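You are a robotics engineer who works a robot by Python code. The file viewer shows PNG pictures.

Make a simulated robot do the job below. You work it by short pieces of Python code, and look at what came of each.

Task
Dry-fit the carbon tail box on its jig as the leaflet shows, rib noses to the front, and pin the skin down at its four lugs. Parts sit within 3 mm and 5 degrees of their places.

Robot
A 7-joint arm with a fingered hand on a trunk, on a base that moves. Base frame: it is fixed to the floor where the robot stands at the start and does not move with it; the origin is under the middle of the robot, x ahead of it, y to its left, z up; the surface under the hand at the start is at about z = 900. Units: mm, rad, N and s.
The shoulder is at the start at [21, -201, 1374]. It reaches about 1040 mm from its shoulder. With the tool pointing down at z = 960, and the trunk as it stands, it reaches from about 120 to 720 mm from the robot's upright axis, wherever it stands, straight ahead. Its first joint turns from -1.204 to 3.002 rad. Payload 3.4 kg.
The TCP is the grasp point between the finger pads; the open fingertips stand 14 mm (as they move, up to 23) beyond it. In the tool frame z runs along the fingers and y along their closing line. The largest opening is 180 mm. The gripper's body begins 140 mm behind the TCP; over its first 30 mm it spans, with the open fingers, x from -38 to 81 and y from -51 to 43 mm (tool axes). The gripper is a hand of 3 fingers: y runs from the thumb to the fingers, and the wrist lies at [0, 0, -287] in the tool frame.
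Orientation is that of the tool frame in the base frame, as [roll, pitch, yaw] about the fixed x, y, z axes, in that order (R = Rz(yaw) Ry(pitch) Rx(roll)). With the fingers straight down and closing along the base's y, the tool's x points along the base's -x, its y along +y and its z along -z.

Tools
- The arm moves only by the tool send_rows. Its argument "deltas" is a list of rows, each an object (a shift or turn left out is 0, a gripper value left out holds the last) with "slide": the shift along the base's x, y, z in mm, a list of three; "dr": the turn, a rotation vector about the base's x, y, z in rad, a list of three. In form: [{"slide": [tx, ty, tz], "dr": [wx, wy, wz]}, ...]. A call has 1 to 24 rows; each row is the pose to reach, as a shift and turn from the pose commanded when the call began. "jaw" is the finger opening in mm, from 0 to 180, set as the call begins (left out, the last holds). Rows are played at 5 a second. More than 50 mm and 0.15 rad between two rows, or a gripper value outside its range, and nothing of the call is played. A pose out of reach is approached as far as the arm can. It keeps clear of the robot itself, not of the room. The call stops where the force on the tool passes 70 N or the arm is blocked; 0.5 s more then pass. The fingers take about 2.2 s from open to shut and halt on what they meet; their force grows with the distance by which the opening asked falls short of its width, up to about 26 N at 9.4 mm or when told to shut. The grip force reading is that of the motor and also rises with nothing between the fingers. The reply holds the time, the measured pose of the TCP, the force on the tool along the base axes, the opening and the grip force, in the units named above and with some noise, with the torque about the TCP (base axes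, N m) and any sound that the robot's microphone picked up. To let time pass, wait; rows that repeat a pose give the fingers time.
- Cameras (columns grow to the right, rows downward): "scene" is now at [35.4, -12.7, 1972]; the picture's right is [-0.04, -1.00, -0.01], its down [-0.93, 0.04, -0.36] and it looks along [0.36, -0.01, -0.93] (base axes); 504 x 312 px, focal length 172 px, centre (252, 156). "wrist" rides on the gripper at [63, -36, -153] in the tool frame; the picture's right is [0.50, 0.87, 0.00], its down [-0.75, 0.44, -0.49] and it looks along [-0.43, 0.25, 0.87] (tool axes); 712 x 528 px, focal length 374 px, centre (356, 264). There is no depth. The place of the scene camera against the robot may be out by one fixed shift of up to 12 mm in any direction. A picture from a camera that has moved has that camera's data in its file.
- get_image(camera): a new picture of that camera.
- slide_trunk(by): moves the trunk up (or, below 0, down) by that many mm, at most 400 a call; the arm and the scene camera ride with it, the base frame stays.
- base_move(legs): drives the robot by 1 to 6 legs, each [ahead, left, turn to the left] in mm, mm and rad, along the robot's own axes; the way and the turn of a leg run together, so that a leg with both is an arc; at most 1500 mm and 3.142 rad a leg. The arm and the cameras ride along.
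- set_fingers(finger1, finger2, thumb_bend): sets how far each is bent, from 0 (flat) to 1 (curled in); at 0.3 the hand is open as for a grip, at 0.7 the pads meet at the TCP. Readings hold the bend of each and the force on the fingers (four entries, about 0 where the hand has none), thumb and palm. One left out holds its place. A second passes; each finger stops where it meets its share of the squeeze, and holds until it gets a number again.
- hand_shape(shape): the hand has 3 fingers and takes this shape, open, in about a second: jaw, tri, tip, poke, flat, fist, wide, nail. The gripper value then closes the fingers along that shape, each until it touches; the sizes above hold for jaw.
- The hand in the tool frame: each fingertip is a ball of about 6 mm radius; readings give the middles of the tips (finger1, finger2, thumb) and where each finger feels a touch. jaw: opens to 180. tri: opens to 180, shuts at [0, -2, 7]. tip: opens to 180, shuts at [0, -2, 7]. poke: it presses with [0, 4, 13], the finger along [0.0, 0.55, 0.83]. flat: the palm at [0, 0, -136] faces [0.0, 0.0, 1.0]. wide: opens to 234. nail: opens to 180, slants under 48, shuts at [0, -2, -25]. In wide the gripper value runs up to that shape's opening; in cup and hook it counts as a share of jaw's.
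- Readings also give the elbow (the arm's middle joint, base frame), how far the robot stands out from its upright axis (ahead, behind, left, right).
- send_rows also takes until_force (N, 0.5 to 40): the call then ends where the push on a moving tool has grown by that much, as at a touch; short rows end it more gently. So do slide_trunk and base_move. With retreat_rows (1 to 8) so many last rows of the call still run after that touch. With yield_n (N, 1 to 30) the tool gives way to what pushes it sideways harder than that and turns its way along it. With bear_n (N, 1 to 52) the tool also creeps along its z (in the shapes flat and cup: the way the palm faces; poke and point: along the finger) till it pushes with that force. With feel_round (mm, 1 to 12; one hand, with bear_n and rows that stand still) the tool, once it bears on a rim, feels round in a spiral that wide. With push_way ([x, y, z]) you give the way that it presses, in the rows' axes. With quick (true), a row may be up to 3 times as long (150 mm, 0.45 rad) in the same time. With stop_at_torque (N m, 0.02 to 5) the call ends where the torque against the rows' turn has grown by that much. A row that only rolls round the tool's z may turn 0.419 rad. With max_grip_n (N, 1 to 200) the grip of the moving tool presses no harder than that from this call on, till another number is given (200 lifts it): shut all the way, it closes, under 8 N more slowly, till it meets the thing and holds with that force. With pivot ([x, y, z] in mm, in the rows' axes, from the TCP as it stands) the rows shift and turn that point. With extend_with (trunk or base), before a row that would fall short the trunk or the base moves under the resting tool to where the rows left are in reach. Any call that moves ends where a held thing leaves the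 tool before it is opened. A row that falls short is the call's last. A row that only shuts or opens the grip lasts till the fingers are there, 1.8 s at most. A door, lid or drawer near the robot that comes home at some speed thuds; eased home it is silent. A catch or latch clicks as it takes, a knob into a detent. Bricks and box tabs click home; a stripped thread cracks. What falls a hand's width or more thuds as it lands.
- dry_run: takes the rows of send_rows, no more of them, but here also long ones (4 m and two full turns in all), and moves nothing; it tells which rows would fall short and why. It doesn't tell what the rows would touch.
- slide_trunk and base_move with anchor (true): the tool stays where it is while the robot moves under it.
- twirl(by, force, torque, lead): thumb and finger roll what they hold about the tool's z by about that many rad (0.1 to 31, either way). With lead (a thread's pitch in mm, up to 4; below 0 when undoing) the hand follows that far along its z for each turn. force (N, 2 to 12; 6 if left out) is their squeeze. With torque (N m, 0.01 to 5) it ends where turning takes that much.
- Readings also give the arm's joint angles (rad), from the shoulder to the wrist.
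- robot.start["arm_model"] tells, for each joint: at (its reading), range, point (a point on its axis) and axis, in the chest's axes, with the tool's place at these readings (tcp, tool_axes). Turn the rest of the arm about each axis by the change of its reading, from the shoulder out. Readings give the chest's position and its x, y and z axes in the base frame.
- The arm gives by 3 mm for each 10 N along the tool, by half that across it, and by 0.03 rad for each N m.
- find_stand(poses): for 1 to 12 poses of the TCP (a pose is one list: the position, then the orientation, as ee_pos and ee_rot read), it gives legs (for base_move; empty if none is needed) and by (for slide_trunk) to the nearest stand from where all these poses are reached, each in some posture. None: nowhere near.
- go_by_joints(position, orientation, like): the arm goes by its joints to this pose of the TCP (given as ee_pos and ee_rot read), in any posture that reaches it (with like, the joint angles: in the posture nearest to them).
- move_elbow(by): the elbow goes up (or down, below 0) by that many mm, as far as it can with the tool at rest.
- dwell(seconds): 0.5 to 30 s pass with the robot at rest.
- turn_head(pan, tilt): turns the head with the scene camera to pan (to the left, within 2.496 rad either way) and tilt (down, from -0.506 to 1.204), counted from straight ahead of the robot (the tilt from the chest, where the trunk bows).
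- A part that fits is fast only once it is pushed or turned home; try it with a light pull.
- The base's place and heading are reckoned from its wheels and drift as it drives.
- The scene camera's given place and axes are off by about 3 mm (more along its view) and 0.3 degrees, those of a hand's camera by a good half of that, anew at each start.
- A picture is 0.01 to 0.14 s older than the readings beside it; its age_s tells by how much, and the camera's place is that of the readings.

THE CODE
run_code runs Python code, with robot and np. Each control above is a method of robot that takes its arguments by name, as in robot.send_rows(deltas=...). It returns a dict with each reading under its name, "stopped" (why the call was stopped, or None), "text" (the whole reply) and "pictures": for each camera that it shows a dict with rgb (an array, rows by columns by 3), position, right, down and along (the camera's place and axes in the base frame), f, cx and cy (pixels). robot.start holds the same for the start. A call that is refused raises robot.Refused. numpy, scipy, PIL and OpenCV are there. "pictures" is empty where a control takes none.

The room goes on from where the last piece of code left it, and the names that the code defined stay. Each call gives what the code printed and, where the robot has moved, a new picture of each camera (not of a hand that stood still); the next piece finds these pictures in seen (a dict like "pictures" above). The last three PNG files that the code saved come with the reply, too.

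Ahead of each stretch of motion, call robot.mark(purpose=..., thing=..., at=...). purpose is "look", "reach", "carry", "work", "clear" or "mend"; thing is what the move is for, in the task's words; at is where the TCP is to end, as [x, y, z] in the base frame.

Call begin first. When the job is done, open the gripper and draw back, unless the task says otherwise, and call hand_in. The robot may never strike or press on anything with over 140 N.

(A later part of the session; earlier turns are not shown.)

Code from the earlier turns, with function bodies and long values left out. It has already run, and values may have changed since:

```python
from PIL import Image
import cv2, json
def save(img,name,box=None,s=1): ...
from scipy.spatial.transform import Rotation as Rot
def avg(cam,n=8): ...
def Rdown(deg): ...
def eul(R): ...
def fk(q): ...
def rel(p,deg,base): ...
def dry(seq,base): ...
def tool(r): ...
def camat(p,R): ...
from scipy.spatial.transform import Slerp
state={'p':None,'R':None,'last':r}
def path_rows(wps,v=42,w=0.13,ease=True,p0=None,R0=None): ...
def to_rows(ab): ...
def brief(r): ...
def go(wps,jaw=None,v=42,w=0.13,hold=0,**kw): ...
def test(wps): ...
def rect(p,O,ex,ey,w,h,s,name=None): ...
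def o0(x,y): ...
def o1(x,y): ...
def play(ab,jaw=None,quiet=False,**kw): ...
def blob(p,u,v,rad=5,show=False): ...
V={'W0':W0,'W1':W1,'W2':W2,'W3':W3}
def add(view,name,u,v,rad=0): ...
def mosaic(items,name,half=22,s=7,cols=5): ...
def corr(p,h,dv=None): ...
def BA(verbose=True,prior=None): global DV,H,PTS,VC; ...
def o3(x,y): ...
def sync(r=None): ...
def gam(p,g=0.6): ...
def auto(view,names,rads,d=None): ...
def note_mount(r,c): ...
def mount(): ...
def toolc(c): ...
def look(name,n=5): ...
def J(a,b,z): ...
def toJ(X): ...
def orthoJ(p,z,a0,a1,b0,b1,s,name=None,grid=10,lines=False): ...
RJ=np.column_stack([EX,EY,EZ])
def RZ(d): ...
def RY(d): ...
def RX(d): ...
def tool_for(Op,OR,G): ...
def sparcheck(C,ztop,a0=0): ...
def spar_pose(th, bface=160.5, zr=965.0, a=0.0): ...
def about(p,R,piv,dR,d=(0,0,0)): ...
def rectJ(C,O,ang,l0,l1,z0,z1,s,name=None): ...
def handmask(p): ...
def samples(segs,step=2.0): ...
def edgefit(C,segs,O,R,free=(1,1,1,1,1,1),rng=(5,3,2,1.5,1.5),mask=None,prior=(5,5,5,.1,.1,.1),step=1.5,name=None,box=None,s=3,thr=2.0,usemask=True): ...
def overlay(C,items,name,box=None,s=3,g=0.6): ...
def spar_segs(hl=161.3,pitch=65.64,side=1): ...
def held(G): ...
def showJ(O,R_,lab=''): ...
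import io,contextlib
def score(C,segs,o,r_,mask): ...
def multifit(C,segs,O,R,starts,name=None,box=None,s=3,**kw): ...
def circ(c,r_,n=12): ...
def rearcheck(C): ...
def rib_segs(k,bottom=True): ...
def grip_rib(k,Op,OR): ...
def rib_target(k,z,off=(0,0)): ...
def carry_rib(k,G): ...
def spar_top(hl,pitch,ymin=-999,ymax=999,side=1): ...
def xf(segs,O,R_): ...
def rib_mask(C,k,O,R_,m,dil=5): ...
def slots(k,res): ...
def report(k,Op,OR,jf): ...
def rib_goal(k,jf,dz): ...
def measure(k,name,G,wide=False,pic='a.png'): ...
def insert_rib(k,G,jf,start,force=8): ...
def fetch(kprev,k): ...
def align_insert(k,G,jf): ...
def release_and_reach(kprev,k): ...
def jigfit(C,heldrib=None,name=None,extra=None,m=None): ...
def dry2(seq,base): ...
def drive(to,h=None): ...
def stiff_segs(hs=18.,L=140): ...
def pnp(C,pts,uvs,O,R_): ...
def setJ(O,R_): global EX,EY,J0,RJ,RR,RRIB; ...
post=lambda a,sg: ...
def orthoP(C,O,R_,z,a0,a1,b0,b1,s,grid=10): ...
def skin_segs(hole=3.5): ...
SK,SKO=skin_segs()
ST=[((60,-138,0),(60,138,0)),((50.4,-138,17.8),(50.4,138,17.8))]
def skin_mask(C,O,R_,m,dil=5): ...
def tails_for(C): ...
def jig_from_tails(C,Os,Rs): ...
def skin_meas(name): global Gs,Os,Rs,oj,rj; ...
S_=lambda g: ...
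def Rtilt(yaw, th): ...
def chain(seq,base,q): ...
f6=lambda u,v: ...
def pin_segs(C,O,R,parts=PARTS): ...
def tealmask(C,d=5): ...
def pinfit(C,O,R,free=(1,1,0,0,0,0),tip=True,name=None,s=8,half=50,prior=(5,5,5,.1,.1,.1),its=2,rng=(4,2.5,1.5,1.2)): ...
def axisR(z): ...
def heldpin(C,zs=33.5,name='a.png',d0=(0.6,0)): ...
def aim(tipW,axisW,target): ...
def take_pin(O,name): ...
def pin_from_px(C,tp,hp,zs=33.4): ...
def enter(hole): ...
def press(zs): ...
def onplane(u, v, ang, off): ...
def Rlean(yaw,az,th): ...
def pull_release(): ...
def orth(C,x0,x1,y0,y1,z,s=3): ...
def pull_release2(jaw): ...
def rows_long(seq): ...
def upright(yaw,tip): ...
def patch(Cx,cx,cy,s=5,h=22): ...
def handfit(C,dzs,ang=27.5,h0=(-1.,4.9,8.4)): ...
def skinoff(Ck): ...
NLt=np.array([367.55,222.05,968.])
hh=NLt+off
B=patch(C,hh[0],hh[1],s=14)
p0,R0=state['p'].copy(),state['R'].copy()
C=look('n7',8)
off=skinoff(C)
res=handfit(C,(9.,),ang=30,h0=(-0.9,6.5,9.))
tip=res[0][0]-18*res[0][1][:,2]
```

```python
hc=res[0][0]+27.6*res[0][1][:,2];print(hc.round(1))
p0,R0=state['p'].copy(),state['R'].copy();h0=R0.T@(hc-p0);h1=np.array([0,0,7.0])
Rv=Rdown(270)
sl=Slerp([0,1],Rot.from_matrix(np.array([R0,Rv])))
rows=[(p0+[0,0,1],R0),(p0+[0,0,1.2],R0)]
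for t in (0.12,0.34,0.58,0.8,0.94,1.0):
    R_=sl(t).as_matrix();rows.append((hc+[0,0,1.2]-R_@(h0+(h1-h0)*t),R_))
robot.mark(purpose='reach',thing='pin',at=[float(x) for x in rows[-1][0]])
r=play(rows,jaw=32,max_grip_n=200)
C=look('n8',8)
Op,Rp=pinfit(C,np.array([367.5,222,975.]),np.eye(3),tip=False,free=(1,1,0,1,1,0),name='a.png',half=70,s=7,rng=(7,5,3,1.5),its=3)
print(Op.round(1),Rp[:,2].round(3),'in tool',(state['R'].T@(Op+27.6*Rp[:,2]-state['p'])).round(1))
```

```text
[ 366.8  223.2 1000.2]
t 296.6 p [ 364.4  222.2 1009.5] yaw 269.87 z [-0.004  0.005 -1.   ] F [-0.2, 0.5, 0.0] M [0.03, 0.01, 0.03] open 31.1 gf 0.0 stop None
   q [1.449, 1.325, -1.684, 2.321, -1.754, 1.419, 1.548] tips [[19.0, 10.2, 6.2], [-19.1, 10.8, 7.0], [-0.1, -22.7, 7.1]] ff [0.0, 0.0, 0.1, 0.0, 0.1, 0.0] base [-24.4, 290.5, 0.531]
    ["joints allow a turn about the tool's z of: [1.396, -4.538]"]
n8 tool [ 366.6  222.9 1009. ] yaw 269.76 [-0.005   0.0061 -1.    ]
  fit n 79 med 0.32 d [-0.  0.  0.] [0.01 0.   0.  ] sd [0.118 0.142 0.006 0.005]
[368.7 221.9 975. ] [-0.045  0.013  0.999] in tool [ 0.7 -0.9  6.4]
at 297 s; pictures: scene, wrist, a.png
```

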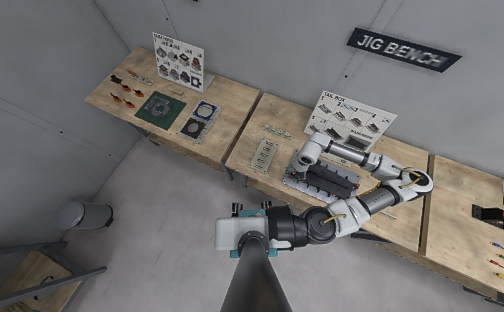

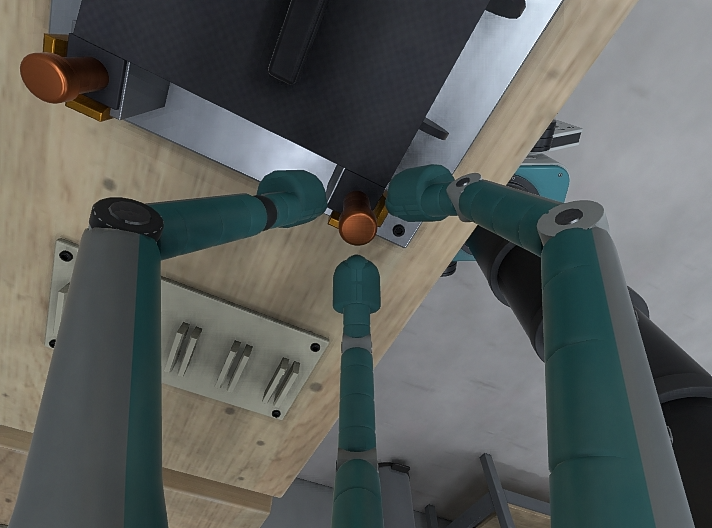

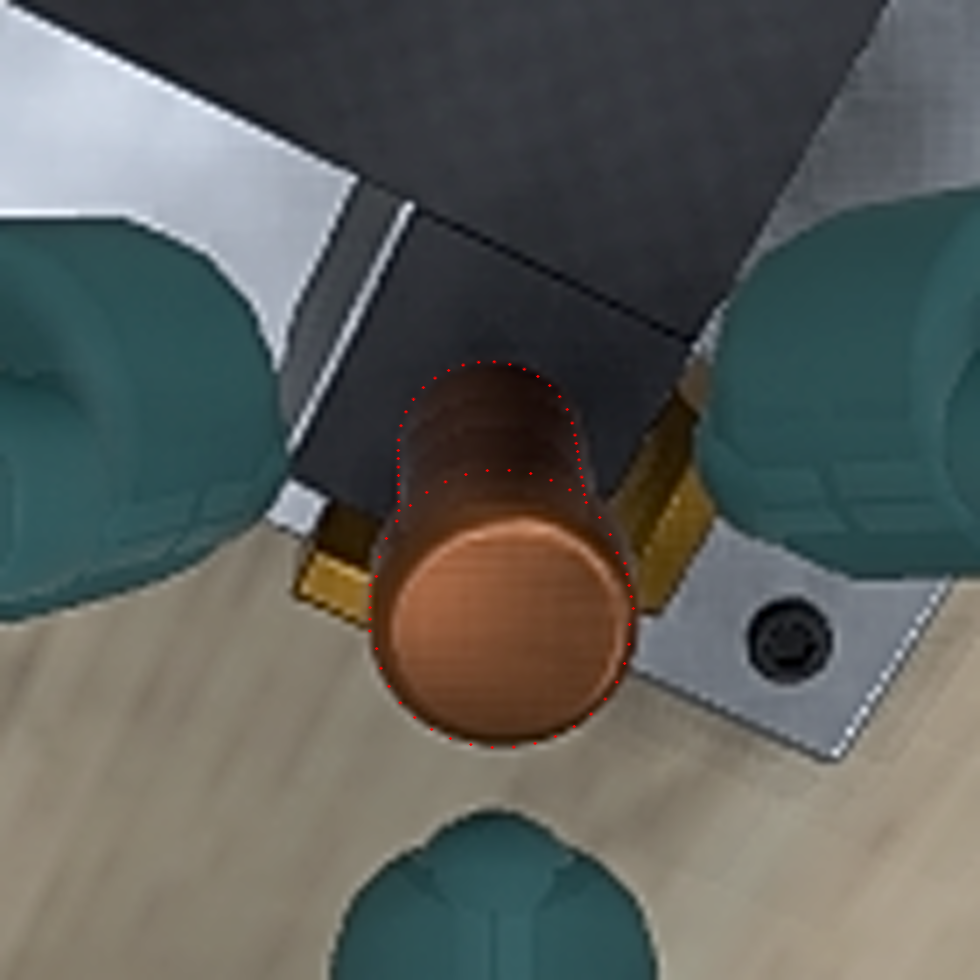

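```python
p0,R0=state['p'].copy(),state['R'].copy()
r=play([(p0+[0.8,-0.5,0],R0)]*4,jaw=10.5)
if r['opening']>14 and r['gripper_force']>10:
    p0=state['p'].copy();zs=p0[2]-7.0;D=7+10
    robot.mark(purpose='work',thing='pin',at=[float(p0[0]+1),float(p0[1]),float(zs)])
    r=play([(p0+[min(z,6)/6*1.0,-min(z,6)/6*0.3,-z],R0) for z in list(np.linspace(0,D,7)[1:])+[D]],until_force=24)
C=look('n9');save(gam(C,0.5)['rgb'],'b.png',(309,145,409,265),7)
```

```text
t 298.6 p [ 365.2  223.  1009.4] yaw 269.93 z [-0.005 -0.001 -1.   ] F [0.2, -0.1, 0.8] M [-0.02, 0.01, -0.01] open 15.6 gf 14.9 stop None
   q [1.449, 1.319, -1.684, 2.32, -1.758, 1.426, 1.552] tips [[10.5, 5.4, 7.6], [-11.3, 7.5, 5.7], [0.5, -10.9, 5.7]] ff [12.6, 12.4, 0.0, 0.0, 12.5, 0.0] base [-24.4, 290.6, 0.531]
    ['mean force: [-0.04, -0.39, -0.23]', 'touch: [[6.3, 4.4, 7.3], [-8.1, 4.9, 6.8], [-1.1, -7.9, 6.7]]', "joints allow a turn about the tool's z of: [1.396, -4.538]"]
t 300.7 p [367.4 221.8 998.4] yaw 269.87 z [-0.001  0.001 -1.   ] F [0.6, -3.9, 21.0] M [-0.04, 0.03, -0.02] open 17.6 gf 20.5 stop None
   q [1.424, 1.318, -1.691, 2.304, -1.778, 1.403, 1.541] tips [[10.5, 6.4, 6.1], [-11.3, 7.5, 5.7], [0.5, -11.4, 5.0]] ff [21.4, 20.2, 0.0, 0.1, 21.9, 0.0] base [-24.4, 290.5, 0.531]
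    ['touch: [[7.5, 4.1, 6.4], [-7.4, 5.7, 5.6], [0.3, -8.6, 5.6]]', "joints allow a turn about the tool's z of: [1.396, -4.538]", 'heard: snap']
n9 tool [368.6 221.9 999.5] yaw 269.78 [-0.      0.0016 -1.    ]
at 301 s; pictures: scene, wrist, b.png
```

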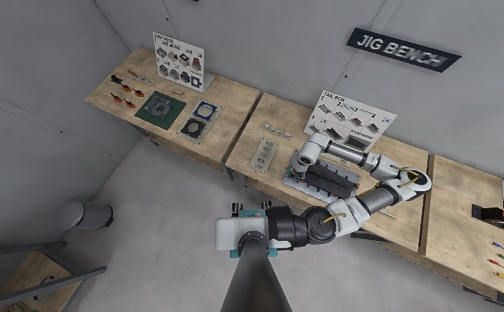

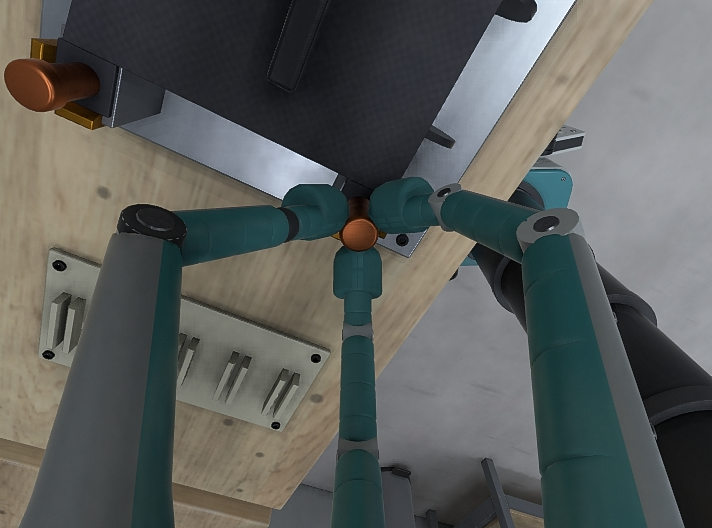

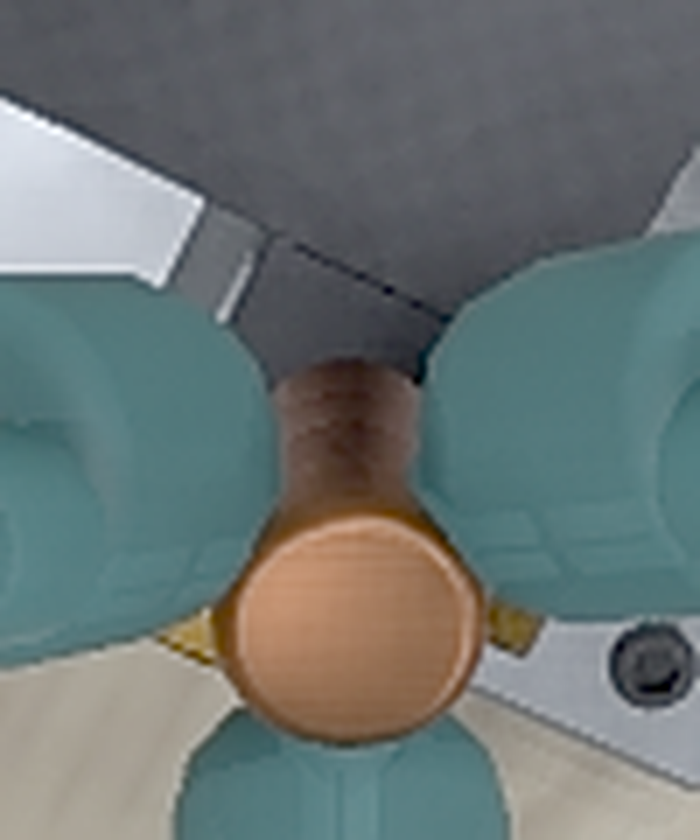

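```python
p0,R0=state['p'].copy(),state['R'].copy()
r=play([(p0+[0,0,z],R0) for z in (5,10,13.5,13.5)])
ok=r['contact_force'][2]<-1.5 and r['ee_pos'][2]<p0[2]+6;print('holds',ok)
if ok:
    p0=state['p'].copy();end=np.array([420.,0.,1170.])
    robot.mark(purpose='clear',thing='pin',at=[float(x) for x in end])
    r=play([(p0-[0,0,2],R0),(p0-[0,0,2],R0),(p0+[0,0,3],R0),(p0+[0,0,22],R0)],jaw=32)
    state['p'],state['R']=tool(r)
    r=go([(state['p']+[4,-14,45],Rdown(272)),(end,Rdown(274))],jaw=140,v=44)
    C=look('end',8)
    save(gam(C,0.6)['rgb'],'w.png',None,2)
```

```text
t 302.1 p [ 368.9  221.9 1003. ] yaw 269.99 z [-0.006 -0.001 -1.   ] F [-1.7, 0.7, -3.4] M [0.0, 0.01, -0.03] open 16.4 gf 17.4 stop None
   q [1.428, 1.319, -1.682, 2.311, -1.77, 1.415, 1.543] tips [[10.2, 6.3, 7.7], [-11.3, 7.5, 5.7], [-0.5, -9.8, 4.0]] ff [15.4, 15.9, 0.1, 0.1, 14.3, 0.1] base [-24.3, 290.6, 0.531]
    ['touch: [[6.8, 4.8, 6.5], [-8.4, 4.9, 6.9], [-1.6, -6.7, 5.7]]', "joints allow a turn about the tool's z of: [1.396, -4.538]"]
holds True
t 303.6 p [ 368.3  221.5 1027.1] yaw 269.99 z [-0.005 -0.001 -1.   ] F [-1.2, -0.6, 0.8] M [0.02, -0.01, -0.02] open 31.7 gf 0.1 stop None
   q [1.463, 1.33, -1.642, 2.325, -1.716, 1.463, 1.539] tips [[19.2, 11.1, 8.1], [-19.0, 11.6, 7.4], [0.3, -22.8, 7.4]] ff [0.0, 0.0, 0.0, 0.0, 0.1, 0.1] base [-24.4, 290.5, 0.531]
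    ["joints allow a turn about the tool's z of: [1.396, -4.538]"]
t 306.8 p [ 419.7    1.5 1170.9] yaw 273.77 z [ 0.001  0.002 -1.   ] F [0.5, 0.1, -0.3] M [-0.01, 0.02, 0.02] open 140.4 gf 0.0 stop None
   q [1.58, 1.965, -1.33, 2.15, -1.442, 1.777, 0.665] tips [[65.6, 37.8, 6.8], [-67.9, 38.5, 6.5], [-0.3, -76.0, 7.1]] ff [0.0, 0.1, 0.1, 0.0, 0.1, 0.0] base [-24.4, 290.5, 0.531]
    ["joints allow a turn about the tool's z of: [2.269, -3.665]"]
end tool [4.2070e+02 1.0000e-01 1.1716e+03] yaw 273.68 [ 0.0023  0.0023 -1.    ]
at 307 s; pictures: scene, wrist, w.png
```

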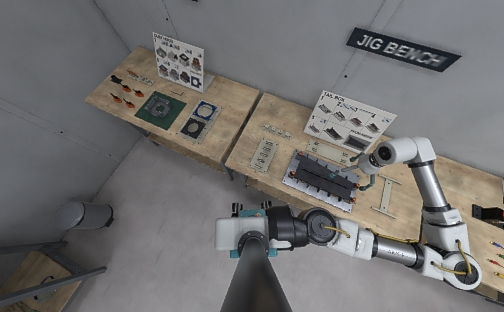

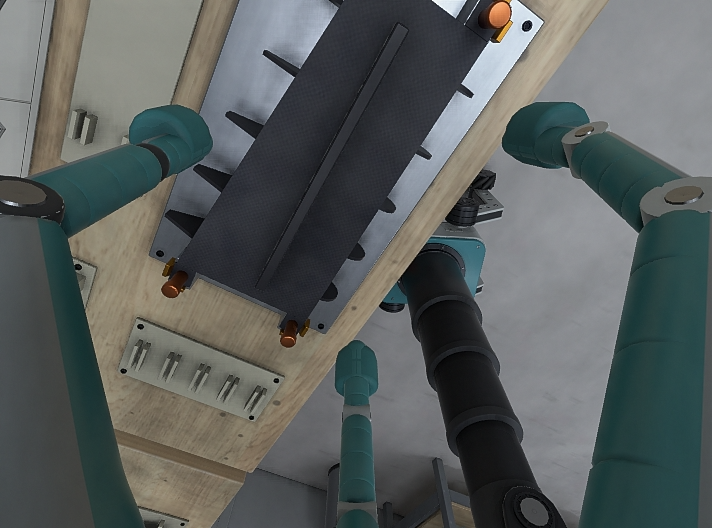

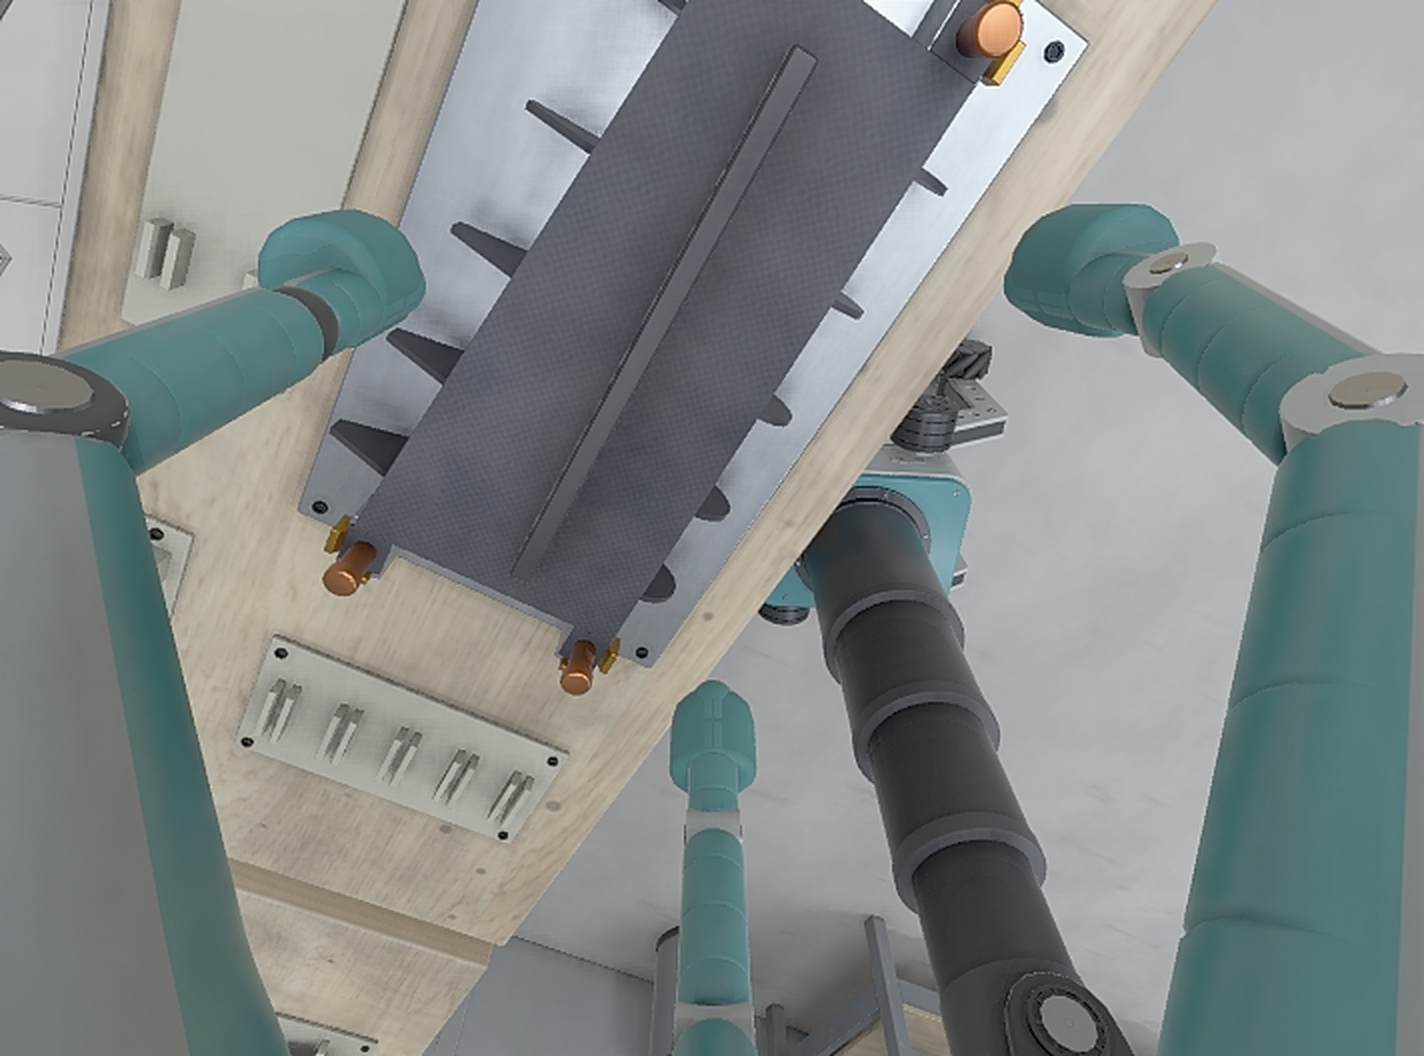

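```python
o,r_=multifit(C,SK+ST,J(0,0,967.5),RJ,[(0,0,0,0,0,0),(2,0,0,0,0,0),(0,2,0,0,0,0),(0,-2,0,0,0,0)],usemask=False)
print('skin',toJ(o).round(1),Rot.from_matrix(RJ.T@r_).as_euler('xyz',degrees=True).round(2))
items=[]
for nm,X in (('FL',(502.3,230.2,968)),('NL',(368,222,968)),('NR',(387.7,-133.3,968))):
    Op,Rp=pinfit(C,np.array(X,float)+(o-J(0,0,967.5)),np.eye(3),tip=False,free=(1,1,0,1,1,0),its=3,prior=(5,5,5,.05,.05,.05))
    print(nm,(Op-(o-J(0,0,967.5))).round(1),'lean deg',np.degrees(np.arccos(Rp[2,2])).round(1));items.append((pin_segs(C,Op,Rp),Op,Rp))
overlay(C,items,'a.png',(140,240,340,360),6)
S=avg('scene',8)
a=cv2.resize(gam(S,0.8)['rgb'][60:250,60:480],None,fx=3.2,fy=3.2,interpolation=cv2.INTER_CUBIC)
s0=robot.start['pictures']['scene']
b=cv2.resize(gam(s0,0.8)['rgb'][20:210,42:462],None,fx=3.2,fy=3.2,interpolation=cv2.INTER_CUBIC)
Image.fromarray(np.vstack([a,b])).save('b.png')
save(gam(S,0.7)['rgb'],'c.png',(240,85,410,225),6)
```

```text
scores [np.float64(12.8), np.float64(12.8), np.float64(12.8), np.float64(12.8)]   fit n 956 med 0.1 d [-0.43  2.14  0.48] [ 0.07  0.28 -0.09] sd [0.02  0.129 0.107 0.001 0.001 0.   ]
skin [-4.00e-01  1.00e-01  9.68e+02] [ 0.07  0.29 -0.09]
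  fit n 73 med 0.2 d [-0. -0.  0.] [ 0. -0.  0.] sd [0.147 0.229 0.019 0.008]
FL [502.7 229.5 968. ] lean deg 0.4
  fit n 74 med 0.25 d [-0.  0.  0.] [0.01 0.   0.  ] sd [0.19  0.251 0.019 0.012]
NL [367.3 221.5 968. ] lean deg 1.4
  fit n 63 med 0.27 d [-0. -0.  0.] [-0.01  0.    0.  ] sd [0.152 0.112 0.007 0.007]
NR [ 388.2 -133.7  968. ] lean deg 2.4
at 307 s; pictures: a.png, b.png, c.png
```

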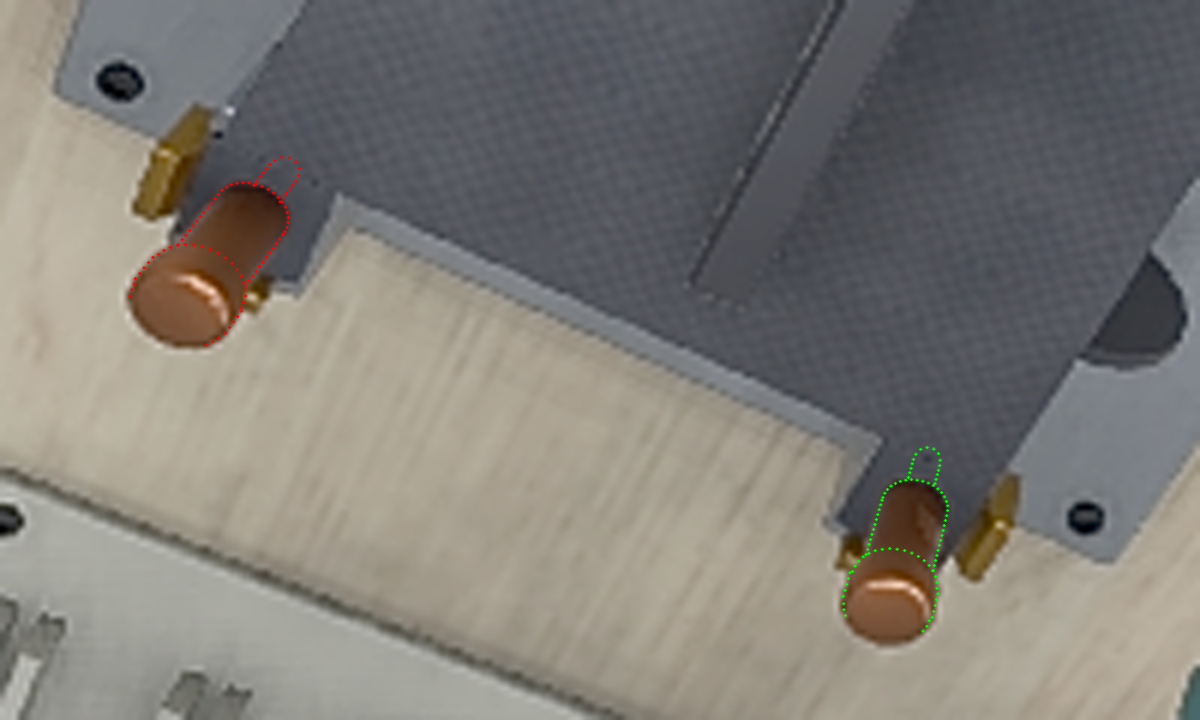

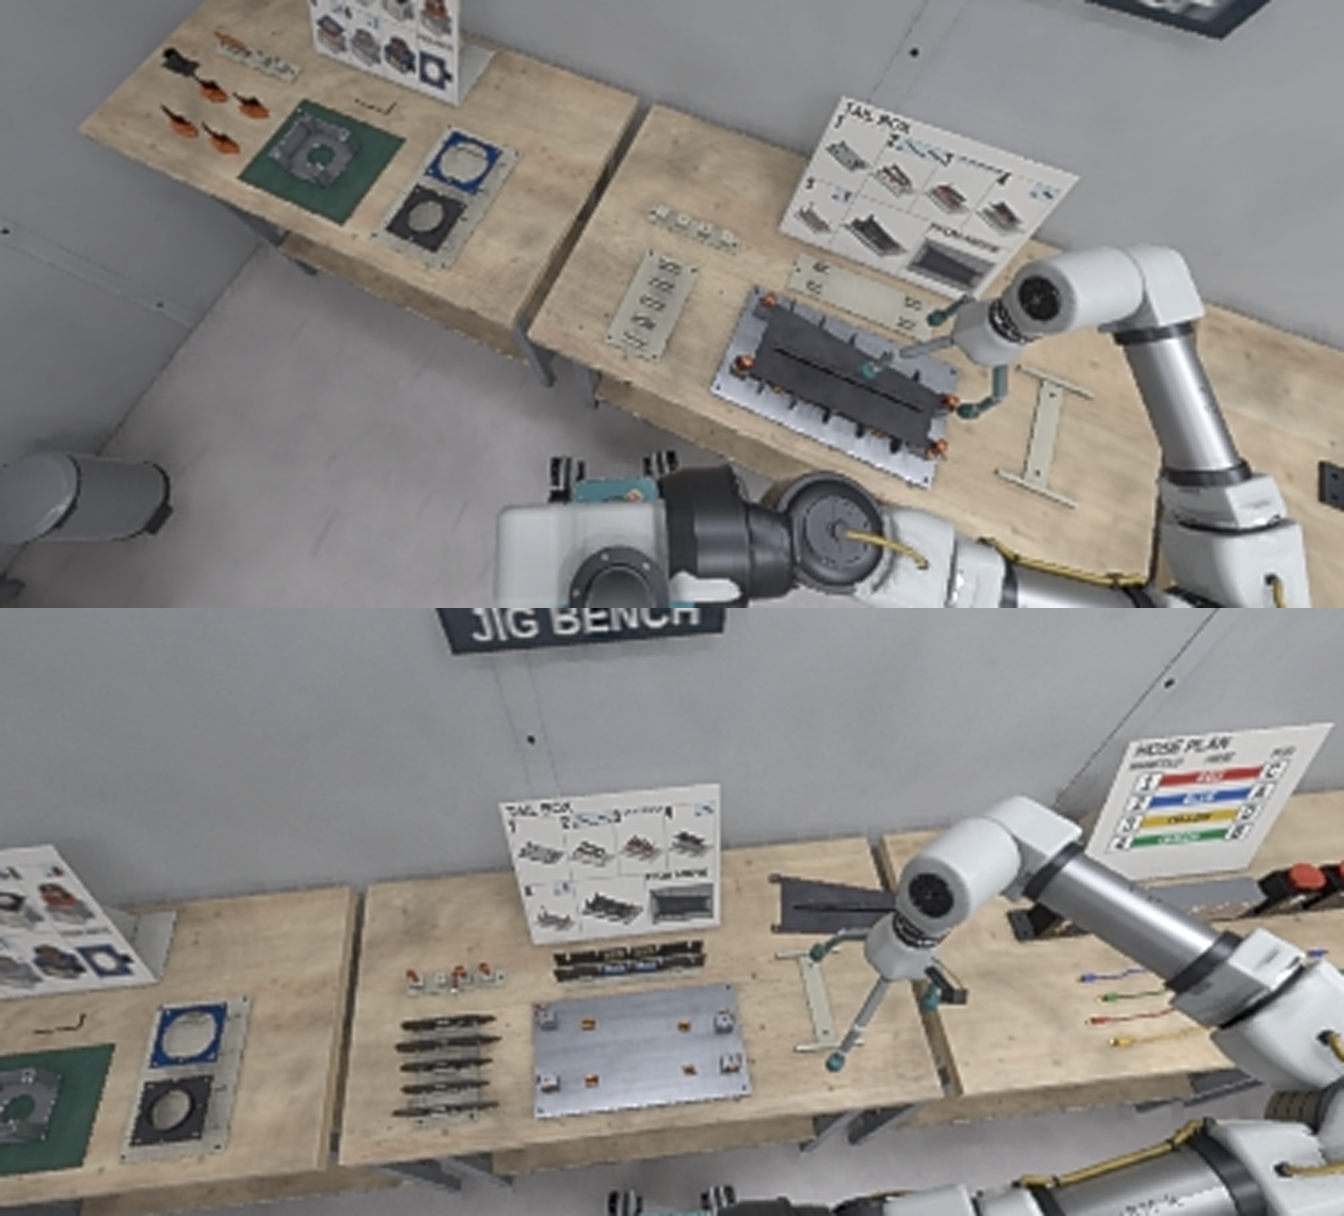

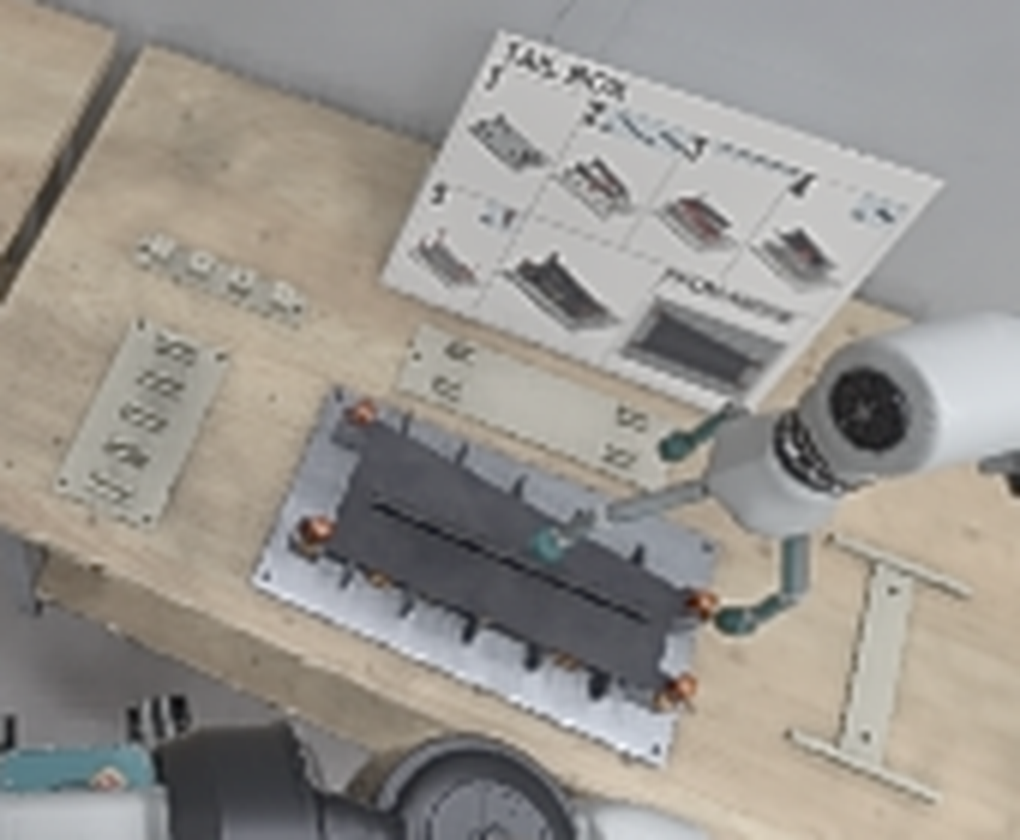

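```python
for k in ('nr1','nr3'):
    Ck=corr(V[k],H)
    Op,Rp=pinfit(Ck,np.array([473.5,-129.8,968.]),np.eye(3),tip=False,free=(1,1,0,1,1,0),its=3,prior=(5,5,5,.05,.05,.05),name='a.png',half=60,s=7,rng=(6,4,2,1.5))
    print(k,Op.round(1),'lean deg',np.degrees(np.arccos(Rp[2,2])).round(1))
```

```text
fit n 75 med 0.29 d [-0.  0.  0.] [0.01 0.   0.  ] sd [0.098 0.093 0.004 0.005]
nr1 [ 472.  -128.2  968. ] lean deg 2.1
  fit n 72 med 0.29 d [-0.  0.  0.] [0.01 0.02 0.  ] sd [0.096 0.081 0.004 0.005]
nr3 [ 473.2 -128.9  968. ] lean deg 2.1
at 307 s; pictures: a.png
```

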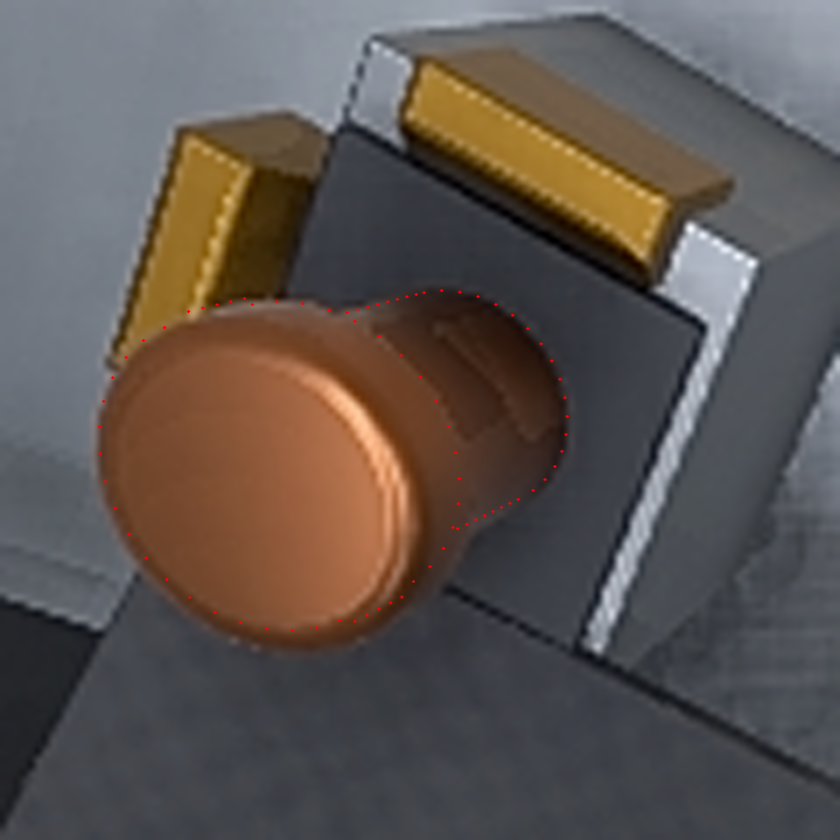

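Request:
hand_in()

```text
Handed in.
```

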